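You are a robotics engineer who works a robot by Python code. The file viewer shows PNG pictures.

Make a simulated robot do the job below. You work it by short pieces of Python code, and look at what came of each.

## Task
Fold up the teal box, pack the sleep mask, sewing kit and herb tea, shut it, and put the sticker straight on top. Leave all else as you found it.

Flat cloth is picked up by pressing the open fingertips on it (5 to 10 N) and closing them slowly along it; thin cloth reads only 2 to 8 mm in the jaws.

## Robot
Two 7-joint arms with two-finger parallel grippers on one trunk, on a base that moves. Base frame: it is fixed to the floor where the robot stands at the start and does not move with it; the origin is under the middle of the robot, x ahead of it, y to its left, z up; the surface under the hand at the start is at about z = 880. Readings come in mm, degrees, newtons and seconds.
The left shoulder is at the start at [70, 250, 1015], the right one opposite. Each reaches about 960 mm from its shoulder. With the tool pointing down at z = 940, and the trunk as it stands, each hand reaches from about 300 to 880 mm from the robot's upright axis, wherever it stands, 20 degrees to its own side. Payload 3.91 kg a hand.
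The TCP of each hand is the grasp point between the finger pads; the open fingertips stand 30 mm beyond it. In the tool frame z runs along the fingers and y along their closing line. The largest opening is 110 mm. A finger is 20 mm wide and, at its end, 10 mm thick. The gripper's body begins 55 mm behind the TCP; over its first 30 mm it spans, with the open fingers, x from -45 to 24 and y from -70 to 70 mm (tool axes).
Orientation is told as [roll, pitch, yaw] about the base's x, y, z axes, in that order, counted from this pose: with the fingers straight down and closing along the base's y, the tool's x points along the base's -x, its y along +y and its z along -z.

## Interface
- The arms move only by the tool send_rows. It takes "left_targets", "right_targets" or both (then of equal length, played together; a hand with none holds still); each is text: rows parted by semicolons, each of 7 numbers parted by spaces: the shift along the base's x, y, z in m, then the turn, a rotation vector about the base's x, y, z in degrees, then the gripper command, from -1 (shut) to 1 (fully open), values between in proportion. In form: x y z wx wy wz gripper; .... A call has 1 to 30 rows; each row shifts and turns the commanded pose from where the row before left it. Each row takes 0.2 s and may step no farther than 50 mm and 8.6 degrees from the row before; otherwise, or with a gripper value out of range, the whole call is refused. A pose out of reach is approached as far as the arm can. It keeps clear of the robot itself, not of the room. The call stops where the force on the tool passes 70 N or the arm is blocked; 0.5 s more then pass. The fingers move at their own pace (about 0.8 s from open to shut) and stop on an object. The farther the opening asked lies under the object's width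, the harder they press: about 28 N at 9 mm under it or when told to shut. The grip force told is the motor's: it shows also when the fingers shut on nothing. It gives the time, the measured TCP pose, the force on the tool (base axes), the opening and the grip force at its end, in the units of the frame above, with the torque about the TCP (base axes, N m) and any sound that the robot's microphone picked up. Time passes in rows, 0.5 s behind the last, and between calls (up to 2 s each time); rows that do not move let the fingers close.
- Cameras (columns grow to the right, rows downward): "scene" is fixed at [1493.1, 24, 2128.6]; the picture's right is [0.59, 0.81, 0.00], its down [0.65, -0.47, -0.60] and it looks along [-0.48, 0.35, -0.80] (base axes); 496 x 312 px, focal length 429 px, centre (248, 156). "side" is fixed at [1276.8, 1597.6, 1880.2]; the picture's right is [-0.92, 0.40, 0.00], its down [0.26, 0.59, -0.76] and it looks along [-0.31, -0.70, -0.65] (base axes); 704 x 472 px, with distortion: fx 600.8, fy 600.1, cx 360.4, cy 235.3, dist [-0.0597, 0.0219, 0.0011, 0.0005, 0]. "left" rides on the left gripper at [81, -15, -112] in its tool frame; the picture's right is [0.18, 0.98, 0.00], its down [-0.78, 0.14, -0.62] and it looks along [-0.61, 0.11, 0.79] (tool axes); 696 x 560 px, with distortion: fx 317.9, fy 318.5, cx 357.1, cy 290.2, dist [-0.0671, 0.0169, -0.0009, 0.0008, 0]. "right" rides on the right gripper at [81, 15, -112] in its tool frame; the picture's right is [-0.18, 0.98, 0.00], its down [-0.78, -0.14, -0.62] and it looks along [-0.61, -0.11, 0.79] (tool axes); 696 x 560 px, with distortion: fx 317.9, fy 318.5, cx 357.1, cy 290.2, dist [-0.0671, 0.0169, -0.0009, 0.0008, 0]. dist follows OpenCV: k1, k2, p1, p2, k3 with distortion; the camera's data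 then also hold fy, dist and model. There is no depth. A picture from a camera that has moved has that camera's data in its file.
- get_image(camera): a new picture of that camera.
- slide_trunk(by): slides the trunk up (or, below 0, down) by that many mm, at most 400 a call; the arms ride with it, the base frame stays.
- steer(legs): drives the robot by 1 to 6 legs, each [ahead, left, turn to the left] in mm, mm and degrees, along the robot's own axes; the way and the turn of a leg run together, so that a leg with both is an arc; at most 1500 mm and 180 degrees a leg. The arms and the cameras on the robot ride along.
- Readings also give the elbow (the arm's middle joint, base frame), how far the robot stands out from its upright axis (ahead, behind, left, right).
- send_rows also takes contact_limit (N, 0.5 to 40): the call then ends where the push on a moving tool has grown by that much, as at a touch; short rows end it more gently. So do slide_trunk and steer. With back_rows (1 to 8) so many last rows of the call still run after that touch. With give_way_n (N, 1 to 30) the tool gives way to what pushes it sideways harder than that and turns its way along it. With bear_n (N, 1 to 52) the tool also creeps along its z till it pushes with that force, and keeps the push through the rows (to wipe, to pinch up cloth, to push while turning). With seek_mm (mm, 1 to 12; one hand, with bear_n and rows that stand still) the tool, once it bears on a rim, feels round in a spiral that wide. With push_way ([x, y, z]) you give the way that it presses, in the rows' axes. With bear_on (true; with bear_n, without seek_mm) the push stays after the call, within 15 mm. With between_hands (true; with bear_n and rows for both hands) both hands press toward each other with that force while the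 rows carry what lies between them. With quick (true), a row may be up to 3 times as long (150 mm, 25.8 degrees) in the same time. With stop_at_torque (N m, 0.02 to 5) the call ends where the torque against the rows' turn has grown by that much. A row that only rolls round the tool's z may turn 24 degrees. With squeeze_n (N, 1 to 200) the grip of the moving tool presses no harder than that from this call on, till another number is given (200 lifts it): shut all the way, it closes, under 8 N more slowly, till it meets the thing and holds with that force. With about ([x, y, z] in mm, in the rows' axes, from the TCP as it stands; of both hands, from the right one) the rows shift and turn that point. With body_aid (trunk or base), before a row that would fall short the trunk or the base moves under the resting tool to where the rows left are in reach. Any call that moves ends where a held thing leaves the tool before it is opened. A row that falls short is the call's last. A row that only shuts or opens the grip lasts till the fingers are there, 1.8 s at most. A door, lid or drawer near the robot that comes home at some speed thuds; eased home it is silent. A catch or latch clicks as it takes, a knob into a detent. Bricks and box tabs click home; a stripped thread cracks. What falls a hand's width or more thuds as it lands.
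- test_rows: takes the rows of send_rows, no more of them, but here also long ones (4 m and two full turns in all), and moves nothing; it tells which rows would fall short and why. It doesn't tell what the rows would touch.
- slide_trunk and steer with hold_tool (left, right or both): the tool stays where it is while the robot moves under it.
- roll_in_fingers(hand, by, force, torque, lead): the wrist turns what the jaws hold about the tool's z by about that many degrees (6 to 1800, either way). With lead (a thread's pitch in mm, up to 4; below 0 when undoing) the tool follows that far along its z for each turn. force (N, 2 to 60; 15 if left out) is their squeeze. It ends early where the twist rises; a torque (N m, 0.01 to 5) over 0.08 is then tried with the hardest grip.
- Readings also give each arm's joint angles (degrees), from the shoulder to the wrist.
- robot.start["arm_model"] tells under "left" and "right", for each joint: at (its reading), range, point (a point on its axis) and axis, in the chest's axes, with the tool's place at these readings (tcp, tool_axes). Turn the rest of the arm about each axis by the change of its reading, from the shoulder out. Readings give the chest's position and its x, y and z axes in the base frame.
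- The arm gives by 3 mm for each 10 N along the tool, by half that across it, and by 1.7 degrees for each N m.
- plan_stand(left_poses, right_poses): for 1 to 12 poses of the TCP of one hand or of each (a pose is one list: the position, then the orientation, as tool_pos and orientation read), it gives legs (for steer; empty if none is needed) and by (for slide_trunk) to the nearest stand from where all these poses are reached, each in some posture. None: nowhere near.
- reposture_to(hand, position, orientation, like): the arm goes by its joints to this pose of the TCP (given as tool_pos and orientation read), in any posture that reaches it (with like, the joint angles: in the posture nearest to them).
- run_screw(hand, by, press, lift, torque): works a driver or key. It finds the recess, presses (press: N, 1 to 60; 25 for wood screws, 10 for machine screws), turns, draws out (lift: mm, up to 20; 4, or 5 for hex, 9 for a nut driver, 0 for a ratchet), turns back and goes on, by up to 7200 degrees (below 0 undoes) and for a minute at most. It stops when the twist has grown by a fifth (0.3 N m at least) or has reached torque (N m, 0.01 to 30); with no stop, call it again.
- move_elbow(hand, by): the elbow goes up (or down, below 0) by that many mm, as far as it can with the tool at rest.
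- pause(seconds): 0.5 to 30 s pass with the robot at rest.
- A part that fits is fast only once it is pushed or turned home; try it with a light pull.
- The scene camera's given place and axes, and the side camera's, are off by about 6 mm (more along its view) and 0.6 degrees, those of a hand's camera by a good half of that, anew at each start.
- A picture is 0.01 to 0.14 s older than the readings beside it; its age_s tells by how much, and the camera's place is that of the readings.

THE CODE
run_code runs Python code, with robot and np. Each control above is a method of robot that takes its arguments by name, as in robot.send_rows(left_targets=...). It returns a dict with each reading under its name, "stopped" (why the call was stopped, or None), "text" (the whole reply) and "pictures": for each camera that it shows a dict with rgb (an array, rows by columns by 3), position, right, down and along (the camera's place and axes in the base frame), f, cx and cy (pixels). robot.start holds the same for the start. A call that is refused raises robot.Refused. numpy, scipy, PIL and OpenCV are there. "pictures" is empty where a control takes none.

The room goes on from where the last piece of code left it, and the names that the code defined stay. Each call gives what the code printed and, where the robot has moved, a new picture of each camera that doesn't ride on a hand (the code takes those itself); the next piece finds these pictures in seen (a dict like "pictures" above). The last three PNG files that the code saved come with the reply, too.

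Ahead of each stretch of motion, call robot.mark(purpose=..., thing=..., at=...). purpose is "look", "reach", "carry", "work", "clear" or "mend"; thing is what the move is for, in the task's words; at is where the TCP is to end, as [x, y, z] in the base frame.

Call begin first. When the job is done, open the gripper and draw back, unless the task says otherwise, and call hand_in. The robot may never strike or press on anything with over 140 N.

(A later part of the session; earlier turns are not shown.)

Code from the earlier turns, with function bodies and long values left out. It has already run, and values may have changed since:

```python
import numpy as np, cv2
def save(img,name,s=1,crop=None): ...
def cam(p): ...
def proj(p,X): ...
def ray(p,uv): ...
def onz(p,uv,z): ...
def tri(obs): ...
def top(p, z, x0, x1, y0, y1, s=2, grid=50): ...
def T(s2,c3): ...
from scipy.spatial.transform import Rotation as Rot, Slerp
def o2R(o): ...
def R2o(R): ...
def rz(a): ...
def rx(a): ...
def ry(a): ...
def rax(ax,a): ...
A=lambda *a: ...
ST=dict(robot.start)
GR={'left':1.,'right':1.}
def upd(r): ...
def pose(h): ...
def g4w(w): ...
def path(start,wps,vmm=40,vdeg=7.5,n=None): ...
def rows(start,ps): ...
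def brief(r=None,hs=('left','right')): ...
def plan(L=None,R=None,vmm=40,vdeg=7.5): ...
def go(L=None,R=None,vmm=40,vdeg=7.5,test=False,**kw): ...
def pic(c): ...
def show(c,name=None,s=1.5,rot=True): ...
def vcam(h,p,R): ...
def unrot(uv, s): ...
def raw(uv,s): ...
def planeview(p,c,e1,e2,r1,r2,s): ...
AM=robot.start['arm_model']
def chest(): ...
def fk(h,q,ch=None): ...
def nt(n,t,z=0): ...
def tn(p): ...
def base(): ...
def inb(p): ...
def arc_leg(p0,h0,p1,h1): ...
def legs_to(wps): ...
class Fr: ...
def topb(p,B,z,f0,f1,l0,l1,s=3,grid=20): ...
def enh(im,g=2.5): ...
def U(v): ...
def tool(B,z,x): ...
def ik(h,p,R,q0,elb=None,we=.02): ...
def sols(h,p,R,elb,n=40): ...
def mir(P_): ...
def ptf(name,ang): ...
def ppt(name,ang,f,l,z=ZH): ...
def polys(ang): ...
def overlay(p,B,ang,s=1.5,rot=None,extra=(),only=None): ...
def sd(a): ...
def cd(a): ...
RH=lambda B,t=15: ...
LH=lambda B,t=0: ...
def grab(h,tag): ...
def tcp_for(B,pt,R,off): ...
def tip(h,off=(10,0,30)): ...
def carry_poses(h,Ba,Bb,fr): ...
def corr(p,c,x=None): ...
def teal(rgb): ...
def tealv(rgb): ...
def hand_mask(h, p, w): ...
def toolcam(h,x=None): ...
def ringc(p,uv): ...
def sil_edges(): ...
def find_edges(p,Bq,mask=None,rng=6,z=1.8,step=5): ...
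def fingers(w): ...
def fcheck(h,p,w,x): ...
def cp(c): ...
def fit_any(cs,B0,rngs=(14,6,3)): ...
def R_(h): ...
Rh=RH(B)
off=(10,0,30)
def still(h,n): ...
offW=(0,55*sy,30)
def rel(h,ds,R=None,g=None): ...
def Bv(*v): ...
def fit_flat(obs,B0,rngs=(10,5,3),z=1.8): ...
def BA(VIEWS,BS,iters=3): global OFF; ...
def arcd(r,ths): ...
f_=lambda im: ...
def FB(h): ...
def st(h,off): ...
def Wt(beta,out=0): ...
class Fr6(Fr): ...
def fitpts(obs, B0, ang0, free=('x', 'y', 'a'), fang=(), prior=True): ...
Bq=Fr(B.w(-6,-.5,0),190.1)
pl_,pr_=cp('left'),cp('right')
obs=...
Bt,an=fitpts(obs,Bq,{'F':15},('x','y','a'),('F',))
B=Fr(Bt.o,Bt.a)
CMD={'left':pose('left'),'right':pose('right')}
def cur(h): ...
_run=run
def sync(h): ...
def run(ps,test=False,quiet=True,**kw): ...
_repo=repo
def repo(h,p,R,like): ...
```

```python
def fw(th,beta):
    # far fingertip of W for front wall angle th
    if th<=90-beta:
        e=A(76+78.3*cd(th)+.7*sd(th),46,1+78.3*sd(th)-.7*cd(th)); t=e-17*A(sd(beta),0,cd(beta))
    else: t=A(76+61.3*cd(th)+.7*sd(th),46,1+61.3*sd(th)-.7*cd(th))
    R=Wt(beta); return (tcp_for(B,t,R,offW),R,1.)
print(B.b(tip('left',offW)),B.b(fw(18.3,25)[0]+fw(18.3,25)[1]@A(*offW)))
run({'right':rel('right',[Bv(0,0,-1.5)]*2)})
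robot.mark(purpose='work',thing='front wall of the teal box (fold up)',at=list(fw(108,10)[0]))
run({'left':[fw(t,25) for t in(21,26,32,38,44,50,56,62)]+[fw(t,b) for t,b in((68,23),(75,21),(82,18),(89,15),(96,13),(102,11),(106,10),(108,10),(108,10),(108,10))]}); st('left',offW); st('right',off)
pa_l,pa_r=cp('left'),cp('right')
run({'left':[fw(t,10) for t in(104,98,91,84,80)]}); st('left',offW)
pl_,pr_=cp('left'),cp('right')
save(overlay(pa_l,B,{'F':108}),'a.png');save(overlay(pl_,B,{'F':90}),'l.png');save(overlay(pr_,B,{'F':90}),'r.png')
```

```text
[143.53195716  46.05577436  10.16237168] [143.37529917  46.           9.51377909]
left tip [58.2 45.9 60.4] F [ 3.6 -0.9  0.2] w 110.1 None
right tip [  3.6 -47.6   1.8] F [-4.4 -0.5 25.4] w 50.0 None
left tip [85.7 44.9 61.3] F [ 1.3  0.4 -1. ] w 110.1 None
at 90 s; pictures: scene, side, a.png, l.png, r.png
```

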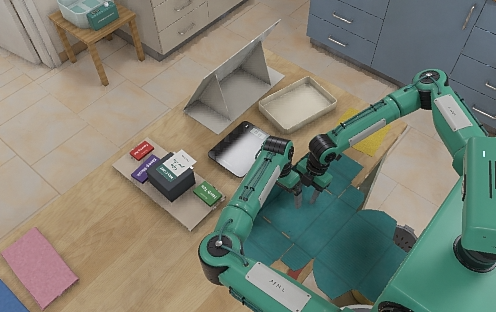

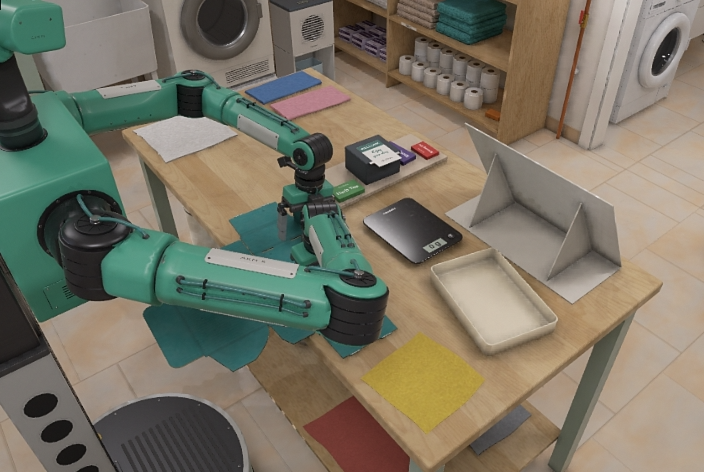

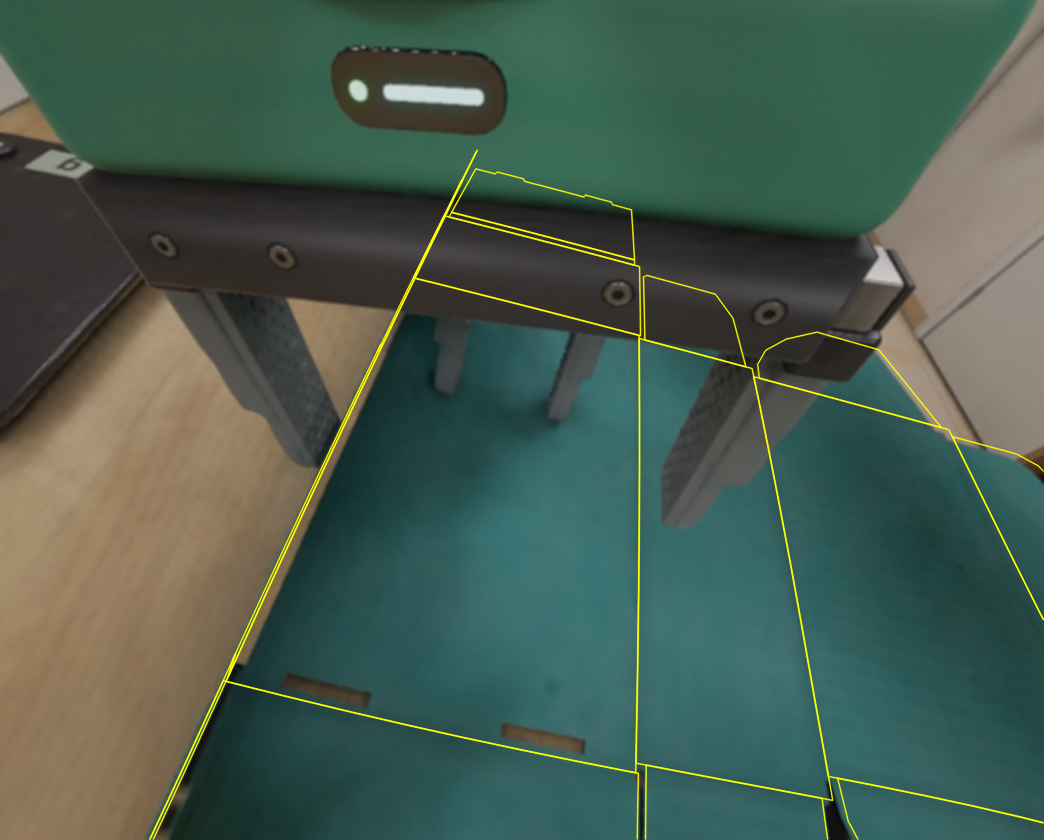

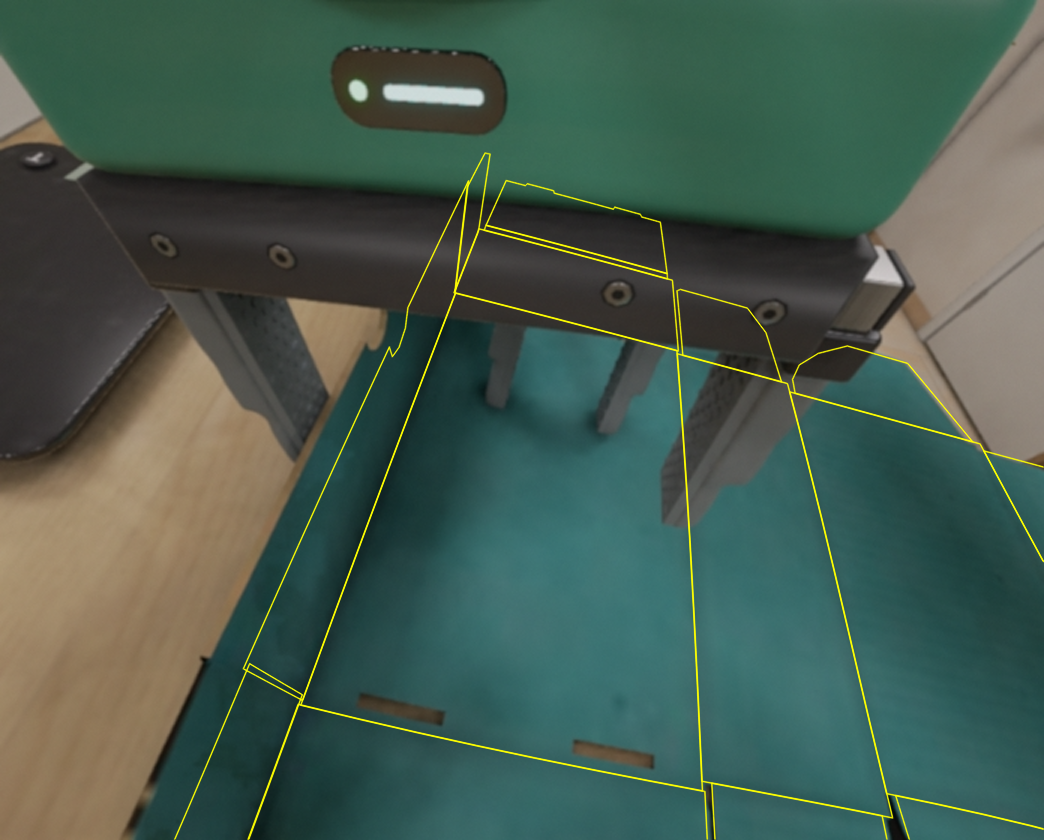

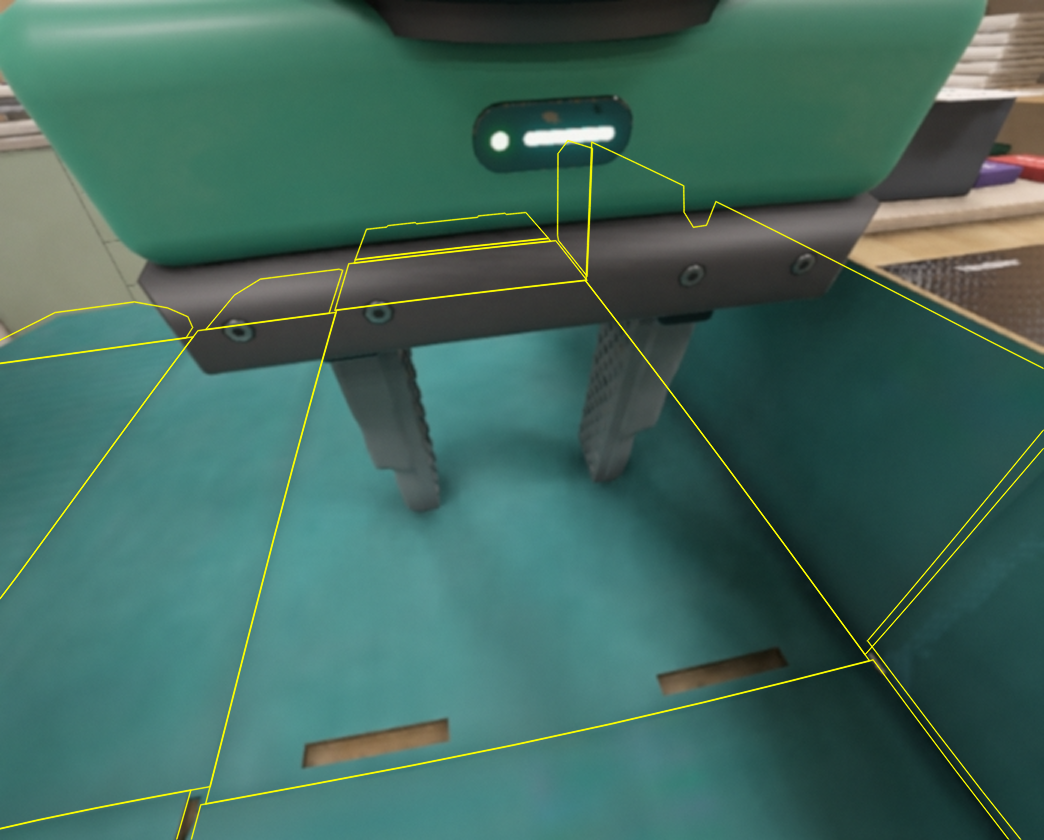

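```python
run({'left':[fw(t,b) for t,b in((73,14),(66,20),(58,25),(52,25),(48,25))]}); st('left',offW)
pl_,pr_=cp('left'),cp('right')
save(overlay(pl_,B,{'F':60}),'l.png');save(overlay(pr_,B,{'F':60}),'r.png')
```

```text
left tip [121.9  43.9  42. ] F [ 0.2  0.1 -0.7] w 110.1 None
at 92 s; pictures: scene, side, l.png, r.png
```

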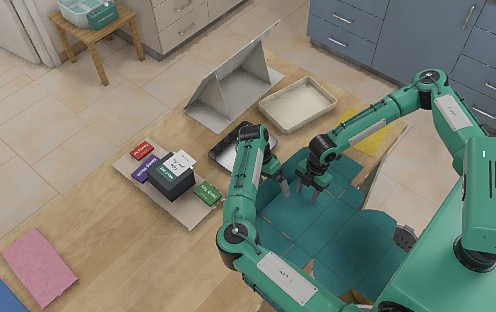

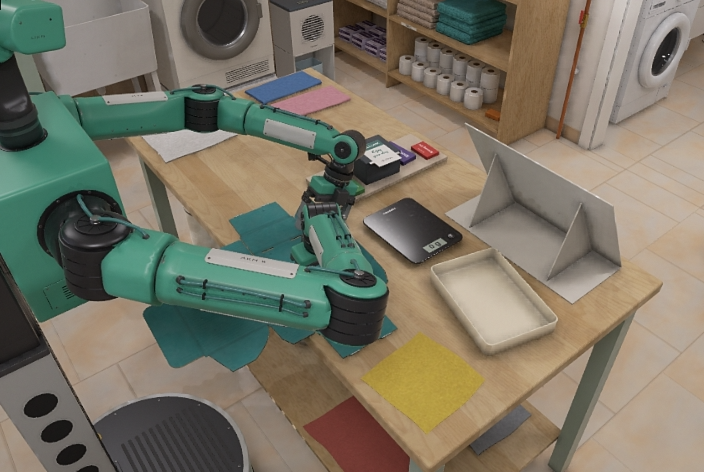

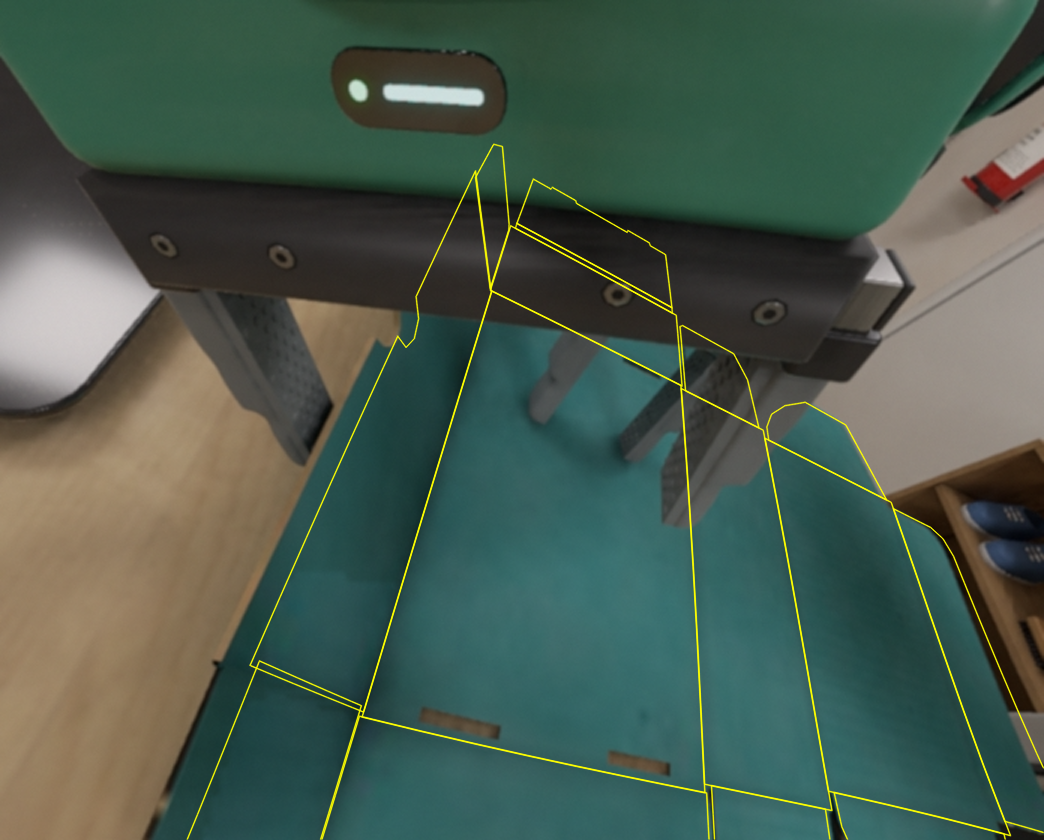

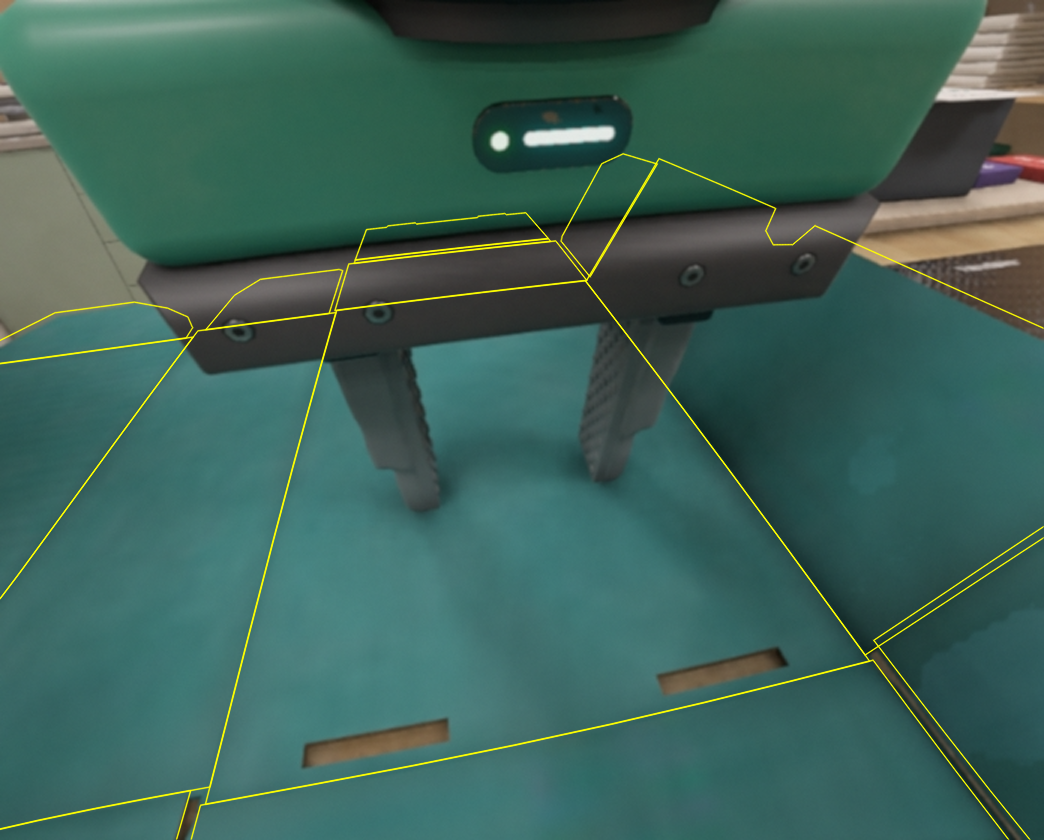

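```python
obs=[(pl_,(213,662),1.5,'F',154.3,116),(pl_,(378,339),1.5,'F',154.3,11),(pl_,(422,708),1.5,'base',56,109.4),(pl_,(501,724),1.5,'base',24,109.4),(pl_,(610,751),1.5,'base',-24,109.4),(pl_,(669,763),1.5,'base',-56,109.4)]
Bt,an=fitpts(obs,B,{'F':50},('x','y','a'),('F',))
e=Bt.w(ppt('F',an,154.3,44,0)); p_,R_w=pose('left'); print('edge in tool frame',(e-p_)@R_w)
save(np.ascontiguousarray(pl_['rgb'][::-1,::-1]),'l.png',6,(150,220,300,370))
```

```text
pose [991.8 577.9 880. ] 190.51 pitch 0 roll 0 in B [-0.7  0.9  0. ] {'F': 52.9} res [1.9 2.7 1.  1.7 2.1 1.1]
edge in tool frame [ 0.82537619 47.58854183 10.48287351]
at 92 s; pictures: l.png
```

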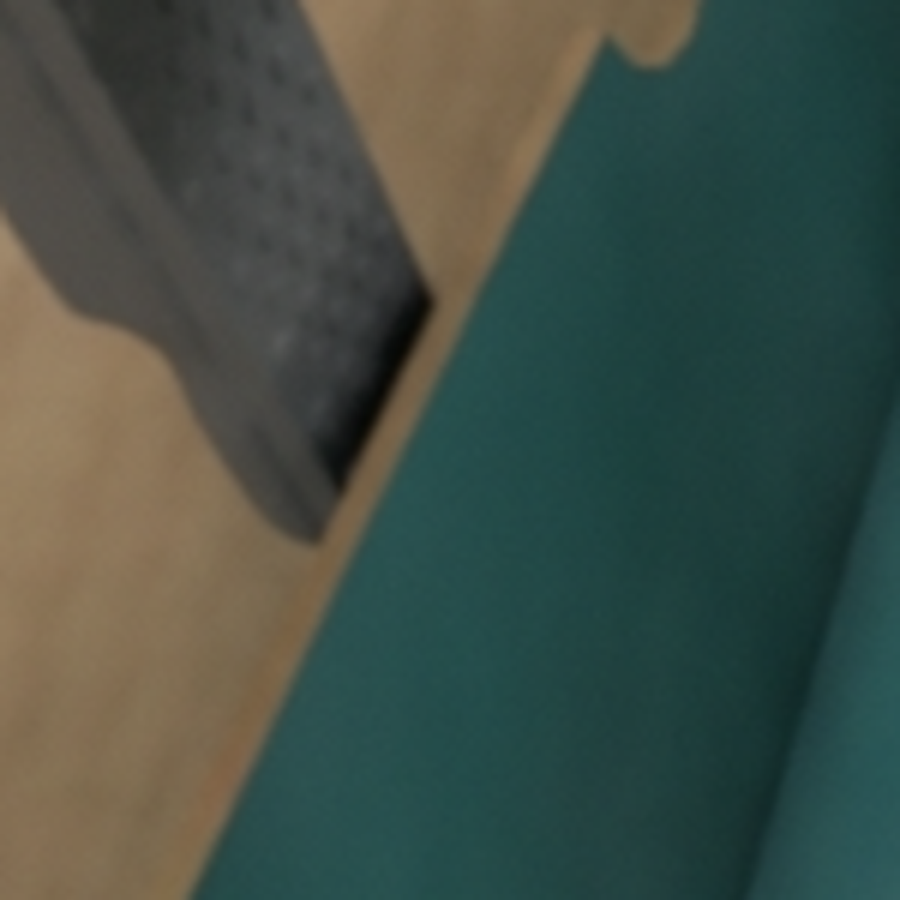

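```python
Rh=RH(B)
def hold(pt,R=None,h='right',press=9,offh=(10,0,30),g=None,via=()):
    R=Rh if R is None else R
    wp=[(tcp_for(B,v,R,offh),R,g) for v in via]+[(tcp_for(B,A(pt[0],pt[1],6),R,offh),R,g)]
    ps=path(cur(h),wp,16); p,R_1,g1=ps[-1]
    ps+=[(p-A(0,0,d),R_1,g1) for d in np.linspace(0,4+press,6)[1:]]
    run({h:ps}); st(h,offh)
robot.mark(purpose='reach',thing='teal box base (hold it down)',at=list(tcp_for(B,(-55,-48,2),Rh,off)))
hold((-55,-48),via=[(3,-48,4),(-3,-48,10),(-50,-48,10)],press=8)
robot.mark(purpose='work',thing='front wall of the teal box (crease it)',at=list(fw(150,10)[0]))
run({'left':[fw(t,b) for t,b in((55,25),(65,24),(76,20),(87,16),(98,13),(108,10),(117,10),(126,10),(134,10),(141,10),(147,10),(150,10),(150,10),(150,10))]}); st('left',offW); st('right',off)
pa_l,pa_r=cp('left'),cp('right')
run({'left':[fw(t,b) for t,b in((146,10),(137,10),(126,10),(114,10),(102,10),(90,12),(80,15),(72,18),(68,20))]}); st('left',offW)
pl_,pr_=cp('left'),cp('right')
save(overlay(pa_r,B,{'F':150}),'a.png');save(overlay(pl_,B,{'F':90}),'l.png');save(overlay(pr_,B,{'F':90}),'r.png')
```

```text
right tip [-54.1 -48.4   2.7] F [-3.7 -1.9 25.1] w 50.0 None
left tip [27.1 46.1 39.1] F [7.6 0.5 9.7] w 110.1 None
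right tip [-54.1 -48.5   2.7] F [-2.8 -1.9 24.5] w 50.0 None
left tip [97.4 46.2 57.7] F [-0.5  0.5 -0.3] w 110.1 None
at 100 s; pictures: scene, side, a.png, l.png, r.png
```

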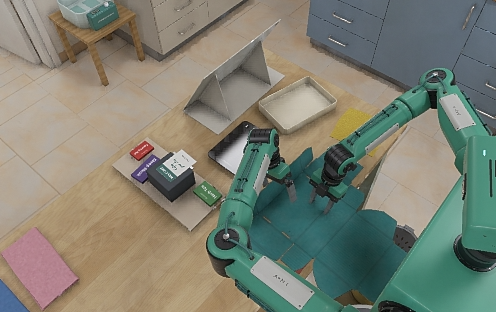

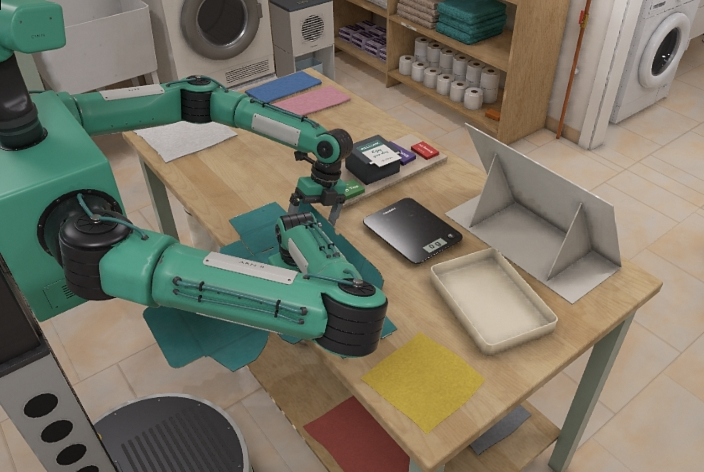

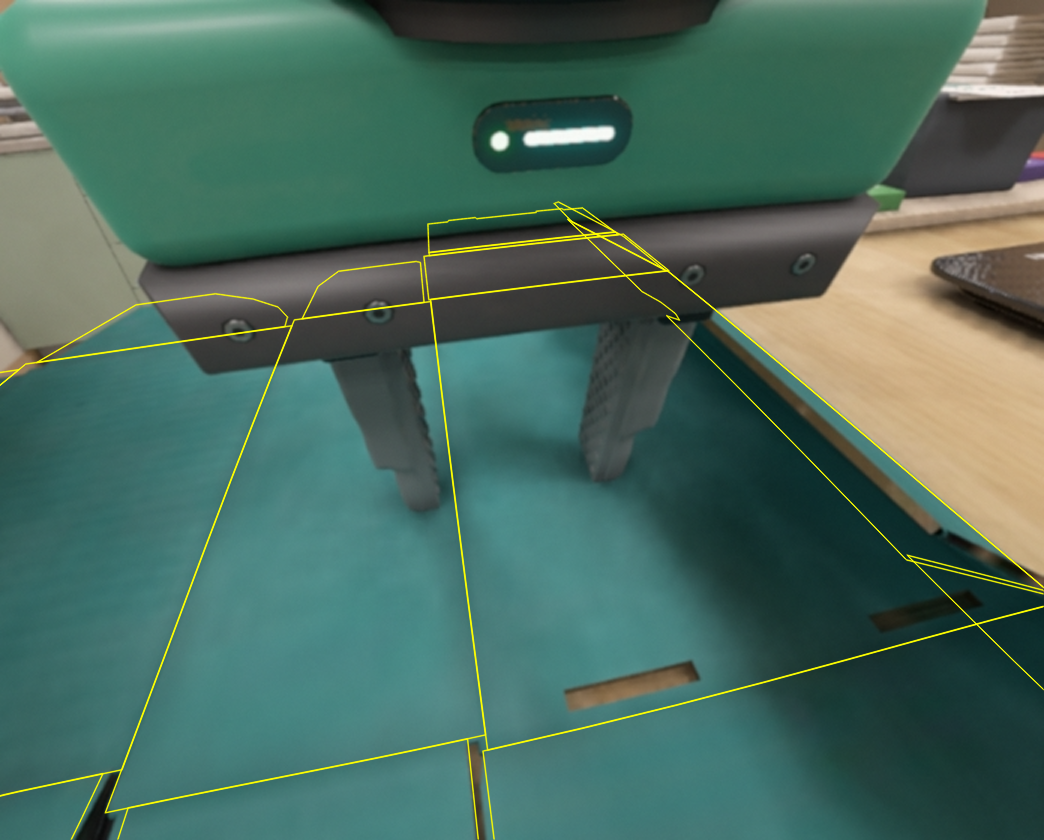

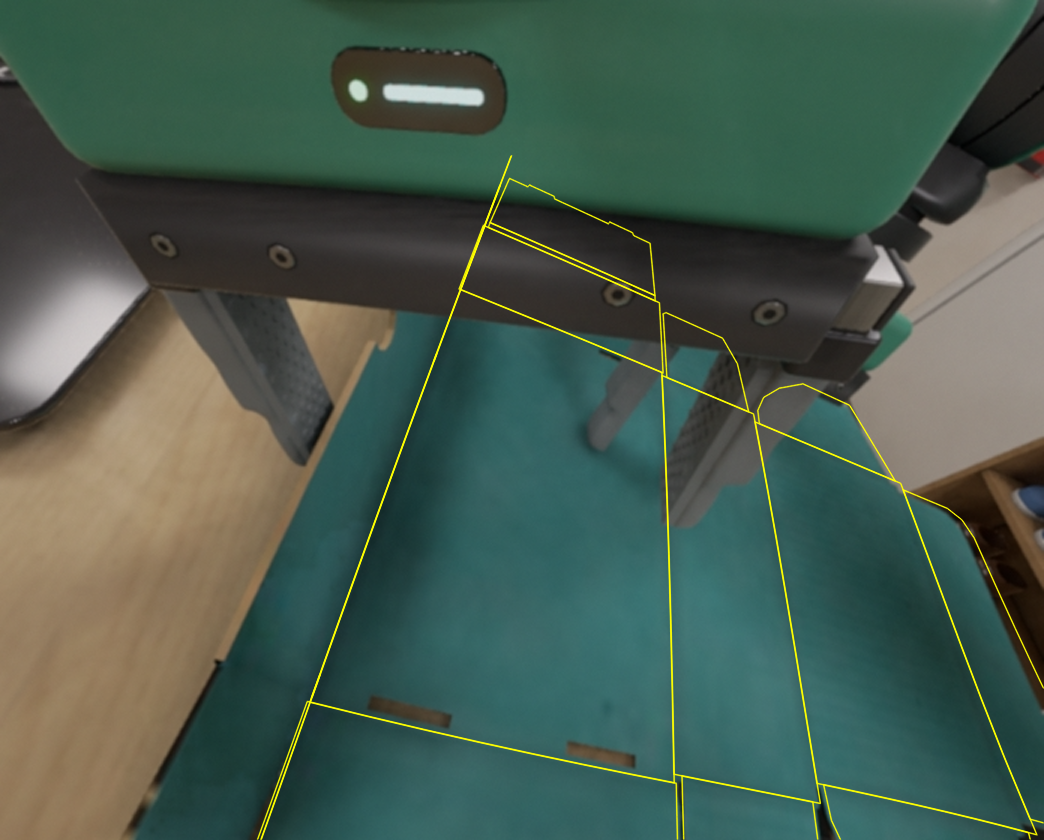

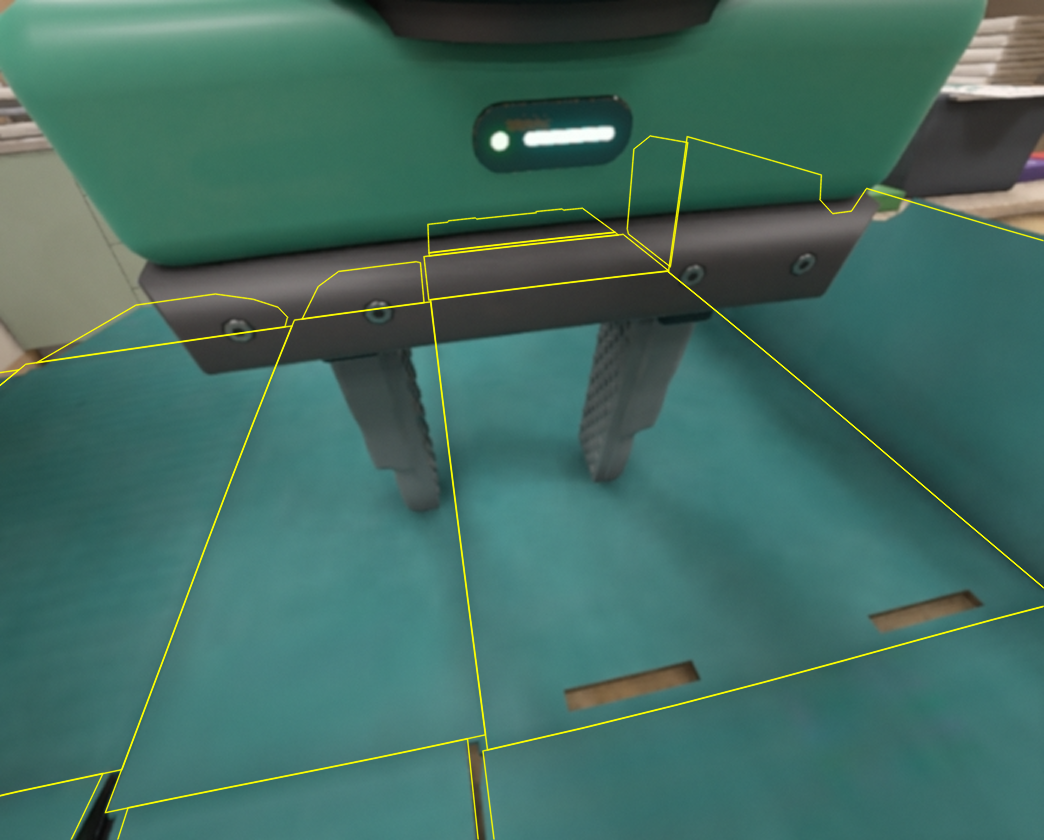

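```python
obs=[(pl_,(221,662),1.5,'F',154.3,116),(pl_,(376,343),1.5,'F',154.3,11),(pl_,(371,696),1.5,'base',56,109.4),(pl_,(451,714),1.5,'base',24,109.4),(pl_,(568,742),1.5,'base',-24,109.4),(pl_,(635,756),1.5,'base',-56,109.4)]
Bt,an=fitpts(obs,B,{'F':70},('x','y','a'),('F',))
e=Bt.w(ppt('F',an,154.3,44,-.5)); p_,R_w=pose('left'); print('edge in tool frame',(e-p_)@R_w)
obs=[(pa_r,(936,533),1.5,'F',154.3,-116),(pa_r,(564,691),1.5,'base',-56,-109.4),(pa_r,(693,660),1.5,'base',-24,-109.4),(pa_r,(870,616),1.5,'base',24,-109.4),(pa_r,(970,591),1.5,'base',56,-109.4)]
Bt2,an2=fitpts(obs,B,{'F':140},('x','y','a'),('F',))
save(np.ascontiguousarray(pa_r['rgb'][::-1,::-1]),'a.png',5,(470,200,696,420))
save(np.ascontiguousarray(pl_['rgb'][::-1,::-1]),'l.png',5,(80,200,300,560))
```

```text
pose [992.1 577.1 880. ] 190.44 pitch 0 roll 0 in B [-0.8  1.7  0. ] {'F': 73.3} res [0.6 2.  0.5 1.7 1.5 0.3]
edge in tool frame [-0.71586059 50.50075694 12.61383407]
pose [990.8 578.6 880. ] 190.25 pitch 0 roll 0 in B [ 0.2 -0.   0. ] {'F': 144.2} res [2.1 1.3 0.6 2.4 0.8]
at 100 s; pictures: a.png, l.png
```

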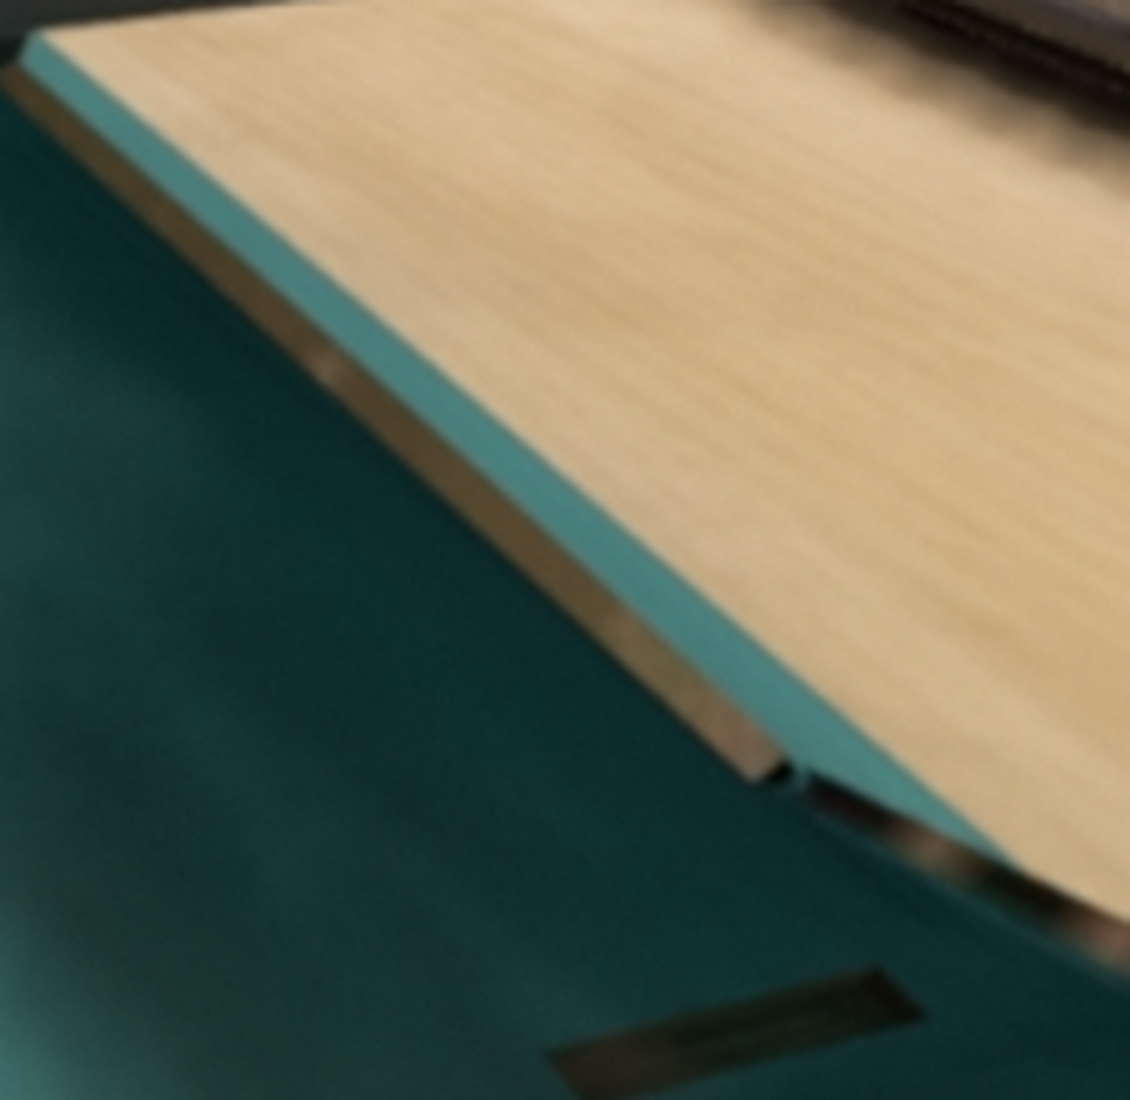

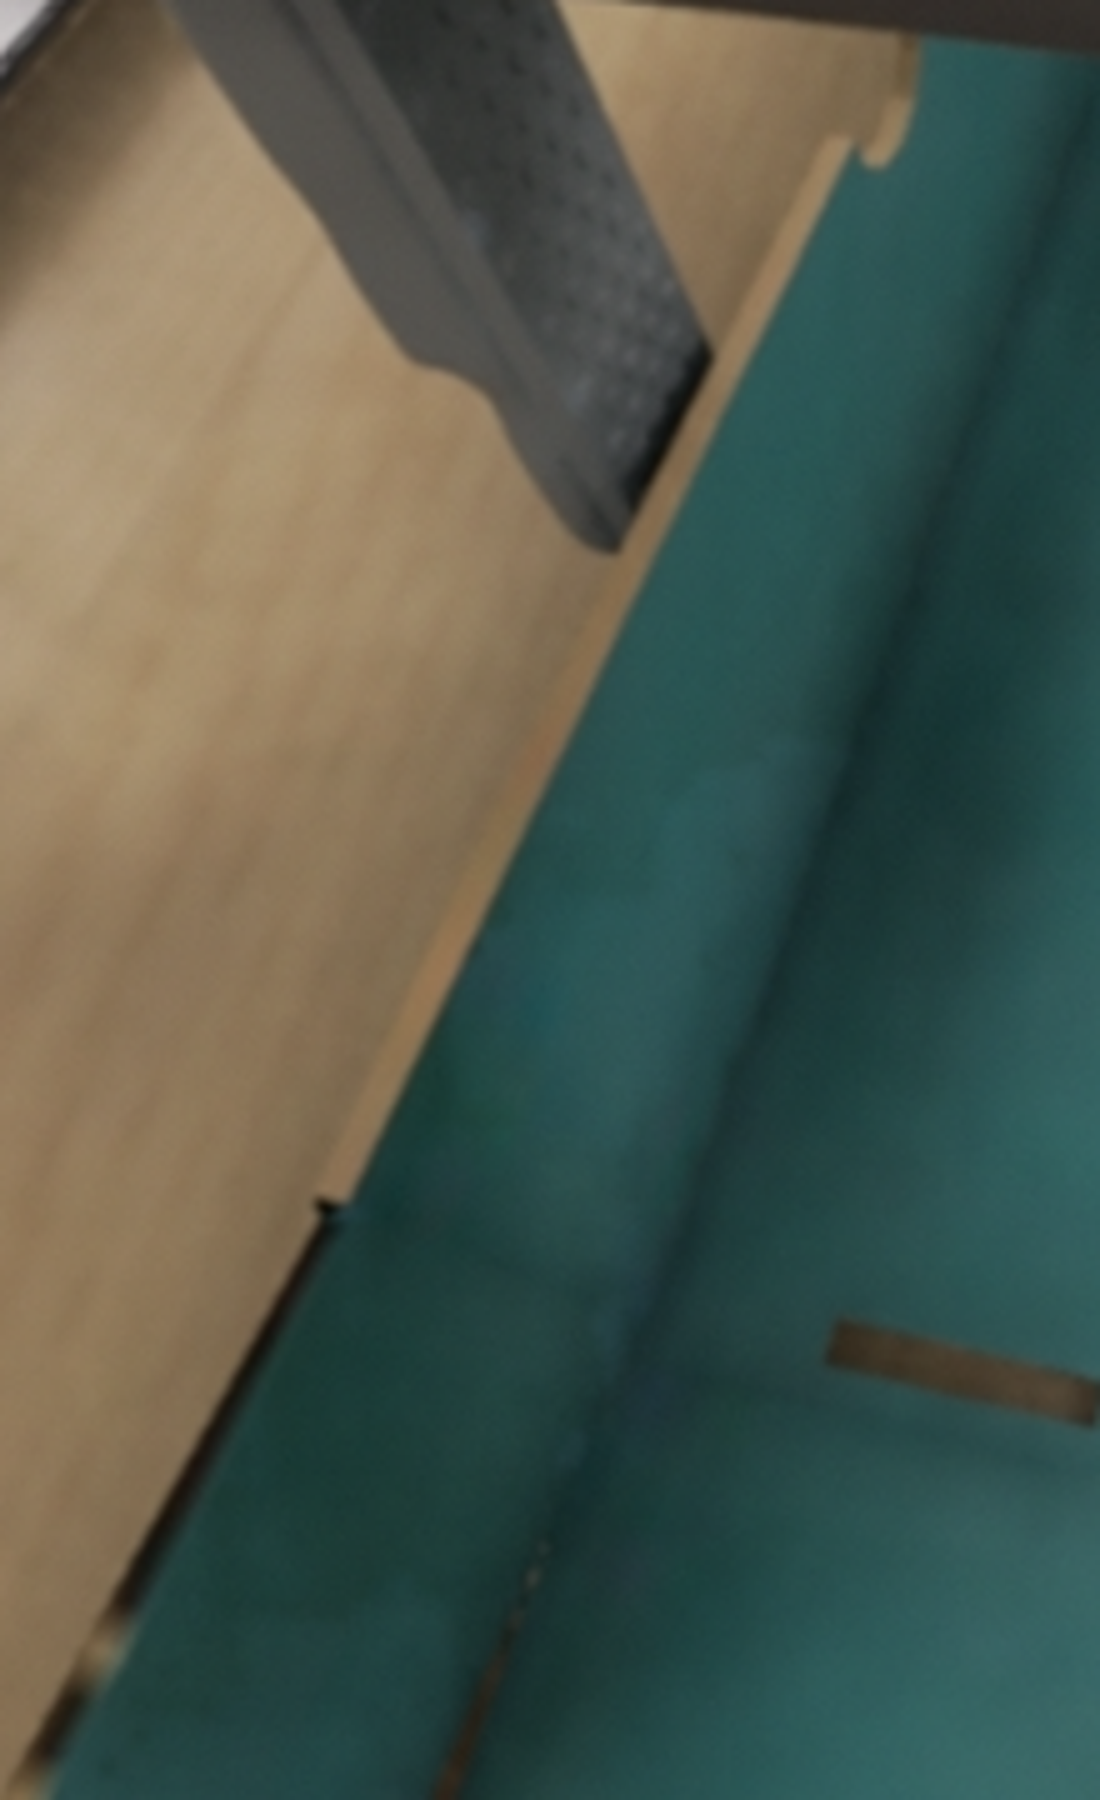

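```python
r=upd(robot.pause(seconds=2)); print(r['text']); st('left',offW)
p2=cp('left'); save(np.hstack([np.ascontiguousarray(x['rgb'][::-1,::-1])[220:470,130:300] for x in(pl_,p2)]),'l.png',4)
```

```text
t: 101.6
left_tool_pos: [944.1, 523.0, 985.4]
left_orientation: [-20.1, 0.0, 100.7]
left_wrist_force: [-0.3, -0.1, -1.1]
left_mean force: [-0.04, -0.13, 0.0]
left_moment: [0.02, 0.0, -0.03]
left_width: 110.1
left_grip_force: 0.1
left_joint angles: [80.4, 2.5, -91.3, 68.4, 99.6, -94.0, -27.1]
left_elbow: [1120.4, 228.5, 1203.0]
right_tool_pos: [1035.6, 634.5, 914.3]
right_orientation: [-0.1, -15.3, -79.6]
right_wrist_force: [2.8, 3.9, 25.0]
right_mean force: [2.56, 3.11, 24.11]
right_moment: [0.13, -0.04, -0.01]
right_width: 50.0
right_grip_force: 0.0
right_joint angles: [78.7, 50.9, -105.4, 121.4, 74.3, -58.6, -13.6]
right_elbow: [1056.8, 1035.0, 1208.4]
trunk travel left (down, up): [-700.0, 240.0]
robot x, y, heading: [1511.2, 580.2, -165.9]
stands out: [695.0, 290.0, 316.0, 625.0]
chest position: [1509.9, 583.3, 1265.9]
chest axes: [[-0.9708, -0.2399, -0.0021], [0.2399, -0.9708, 0.001], [-0.0023, 0.0004, 1.0]]
stops so far: 1, the hardest at 88 N
left tip [97.6 46.2 58.3] F [ 0.3  0.  -1.1] w 110.1 None
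at 102 s; pictures: scene, side, l.png
```

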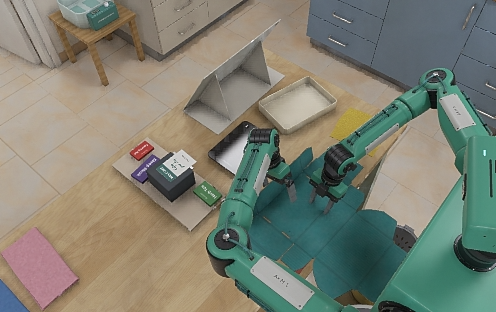

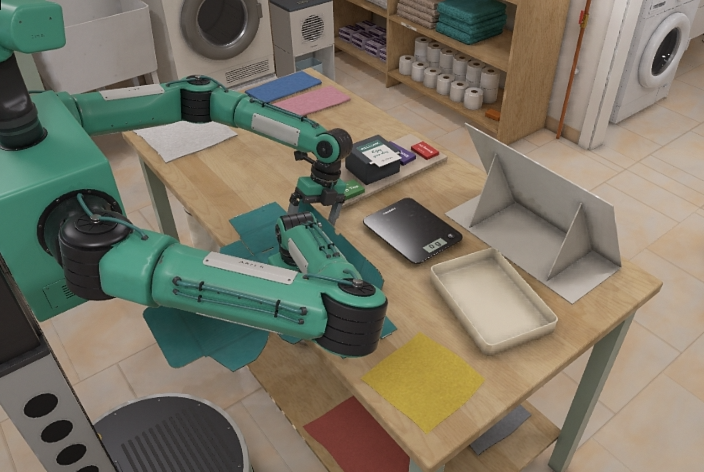

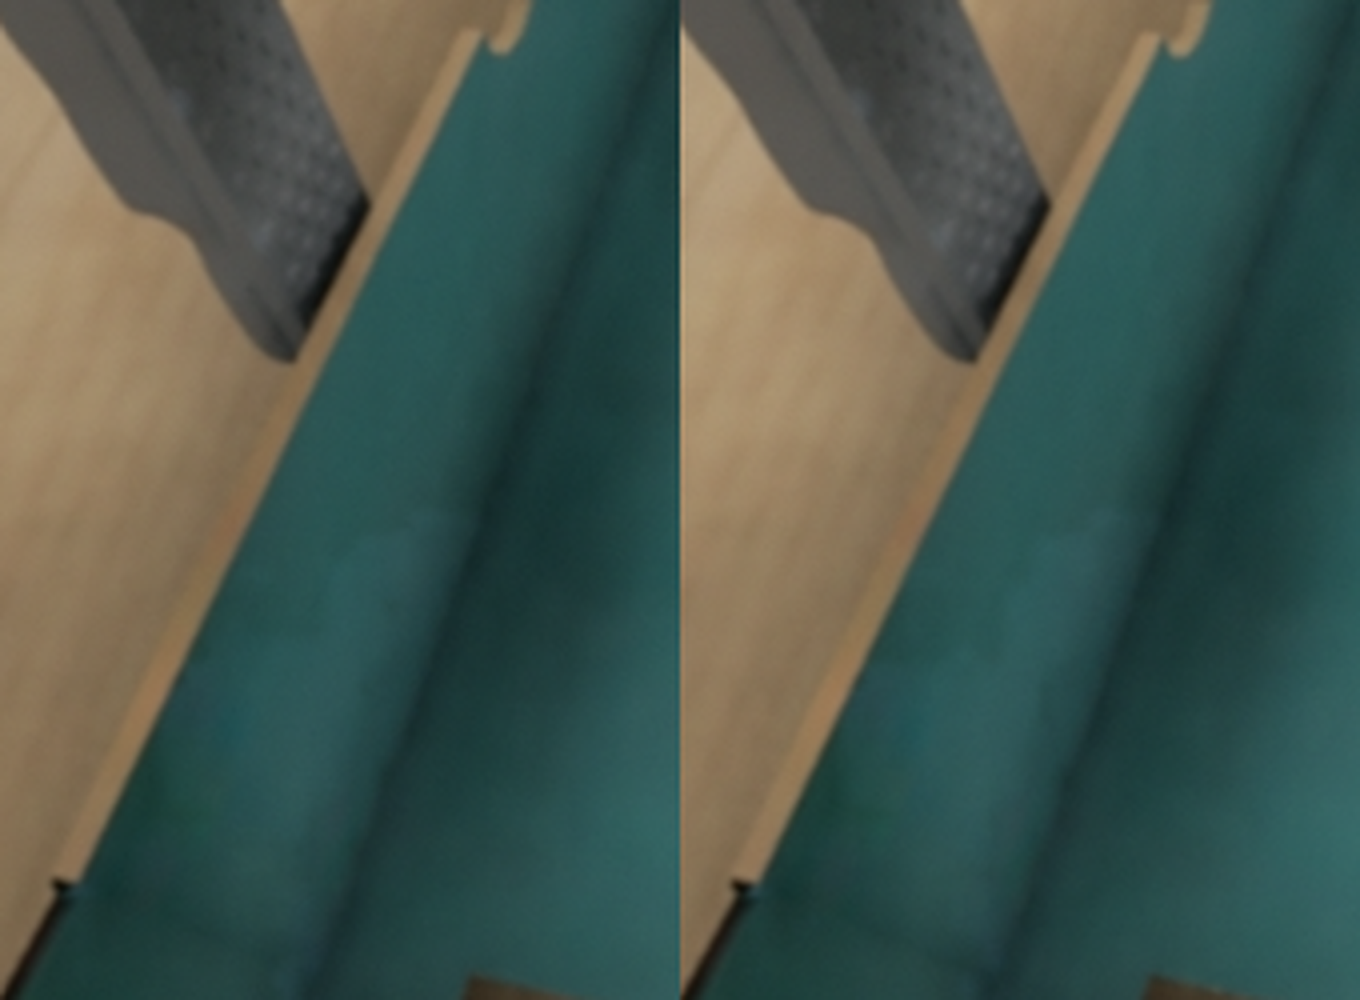

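```python
ANG={'F':72}
def kpose(th,r=185,l=-45,gap=0,cone=15):
    e=A(-cd(th),0,sd(th)); n=A(sd(th),0,cd(th))   # along the wall, inner normal
    z=A(0,-cd(cone),0)+sd(cone)*n; R=tool(B,z,-e)
    return (tcp_for(B,A(-76,l,1)+r*e-(1.5+gap)*n,R,(0,64,30)),R,1.)
print((B.R.T@kpose(0)[1]).round(2))
def ikpath(h,ps,q=None,show_=3,keep=True):
    q=np.array(ST[h+'_joint angles'] if q is None else q,float); rg=np.array(AM[h]['range'])
    for i,p in enumerate(ps):
        q,e=ik(h,p[0],p[1],q)
        if i%show_==0 or i==len(ps)-1: pts=fk(h,q)[2]; print(i,q.round(),'e',round(e,1),'elb',B.b(pts[3]).round(),'wr',B.b(pts[5]).round(),'tcp',B.b(p[0]).round())
    return q
k0=kpose(0,gap=22); Rk=k0[1]
c0=B.b(cur('left')[0])
Lw=[(B.w(c0+A(5,10,45)),Wt(12,5)),(B.w(-60,210,130),Wt(0,40)),(B.w(-215,285,40),tool(B,(0.05,-1,-.2),(.6,0,-.8))),(B.w(-258,262,-85),Rk),(k0[0]+Bv(0,150,-8),Rk),k0]
ps=plan(L=Lw,vmm=45,vdeg=8); run(ps,test=True); q=ikpath('left',ps['left'])
arc=[kpose(t) for t in range(0,146,7)]; ikpath('left',arc,q)
```

```text
[[ 1.    0.   -0.  ]
 [-0.    0.26 -0.97]
 [ 0.    0.97  0.26]]
27 rows; left hand would fall short: row 19, 20, 21, 22, 23, 24, 25, 26, 27 (row 19: joint 6, 7 at its end (1 is at the shoulder); short by 15.0 mm and 6.0 degrees; another posture of the arm reaches the last pose; with body_aid the robot looks for a place from which the rows are in reach)
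0 [ 83.   7. -89.  76.  97. -90. -24.] e 0.0 elb [-65. 396. 339.] wr [106.  68. 326.] tcp [ 62.  54. 142.]
3 [ 75.  34. -83. 108.  92. -70. -22.] e 0.0 elb [-140.  567.  299.] wr [  7. 227. 309.] tcp [ -9. 146. 138.]
6 [ 60.  57. -79. 125.  92. -47. -41.] e 0.0 elb [-273.  678.  274.] wr [-90. 357. 249.] tcp [-83. 221. 116.]
9 [ 37.  69. -72. 128. 114. -29. -93.] e 0.0 elb [-376.  713.  262.] wr [-168.  423.  163.] tcp [-152.  255.   77.]
12 [   5.   69.  -52.  121.  148.  -39. -155.] e 0.0 elb [-455.  712.  234.] wr [-227.  471.   70.] tcp [-216.  284.   36.]
15 [ -21.   46.  -22.  111.  133.  -59. -172.] e 0.0 elb [-558.  620.  117.] wr [-249.  464.  -16.] tcp [-234.  275.  -14.]
18 [ -20.   -7.   22.  100.   98. -115. -172.] e 27.6 elb [-577.  295.    7.] wr [-255.  454.  -85.] tcp [-251.  266.  -64.]
21 [ -21.  -13.   17.   99.   92. -115. -172.] e 76.4 elb [-573.  248.   15.] wr [-246.  379. -100.] tcp [-260.  185.  -93.]
24 [ -21.    5.  -22.  103.   90.  -73. -172.] e 85.9 elb [-587.  362.    8.] wr [-244.  243.  -66.] tcp [-261.   55.  -97.]
26 [ -11.   11.  -46.  101.   90.  -47. -172.] e 80.3 elb [-523.  404.   -3.] wr [-256.  153.  -53.] tcp [-261.  -33.  -92.]
0 [ -12.   11.  -44.  103.   90.  -48. -172.] e 72.5 elb [-530.  400.   -3.] wr [-256.  154.  -40.] tcp [-261.  -33.  -70.]
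3 [ -29.   -7.  -25.  106.   90.  -69. -172.] e 4.7 elb [-632.  275.   32.] wr [-290.  152.  -41.] tcp [-274.  -33.    1.]
6 [ -32.  -10.  -27.  118.   80.  -65. -141.] e 0.0 elb [-649.  255.   46.] wr [-294.  151.   35.] tcp [-261.  -33.   72.]
9 [ -31.  -17.  -27.  126.   65.  -68. -106.] e 0.0 elb [-628.  207.   50.] wr [-267.  151.  111.] tcp [-223.  -33.  134.]
12 [-20. -23. -26. 128.  53. -74. -71.] e 0.0 elb [-560.  172.   39.] wr [-215.  151.  172.] tcp [-166.  -33.  178.]
15 [ -5. -23. -23. 122.  49. -77. -40.] e 0.0 elb [-461.  179.   21.] wr [-144.  151.  211.] tcp [-97. -33. 198.]
18 [  8. -23. -17. 111.  50. -81. -18.] e 0.0 elb [-378.  185.   27.] wr [-65. 151. 221.] tcp [-25. -33. 192.]
20 [ 15. -23. -13. 102.  51. -83.  -7.] e 0.0 elb [-336.  189.   38.] wr [-12. 151. 212.] tcp [ 20. -33. 174.]
at 102 s; pictures: scene, side
```

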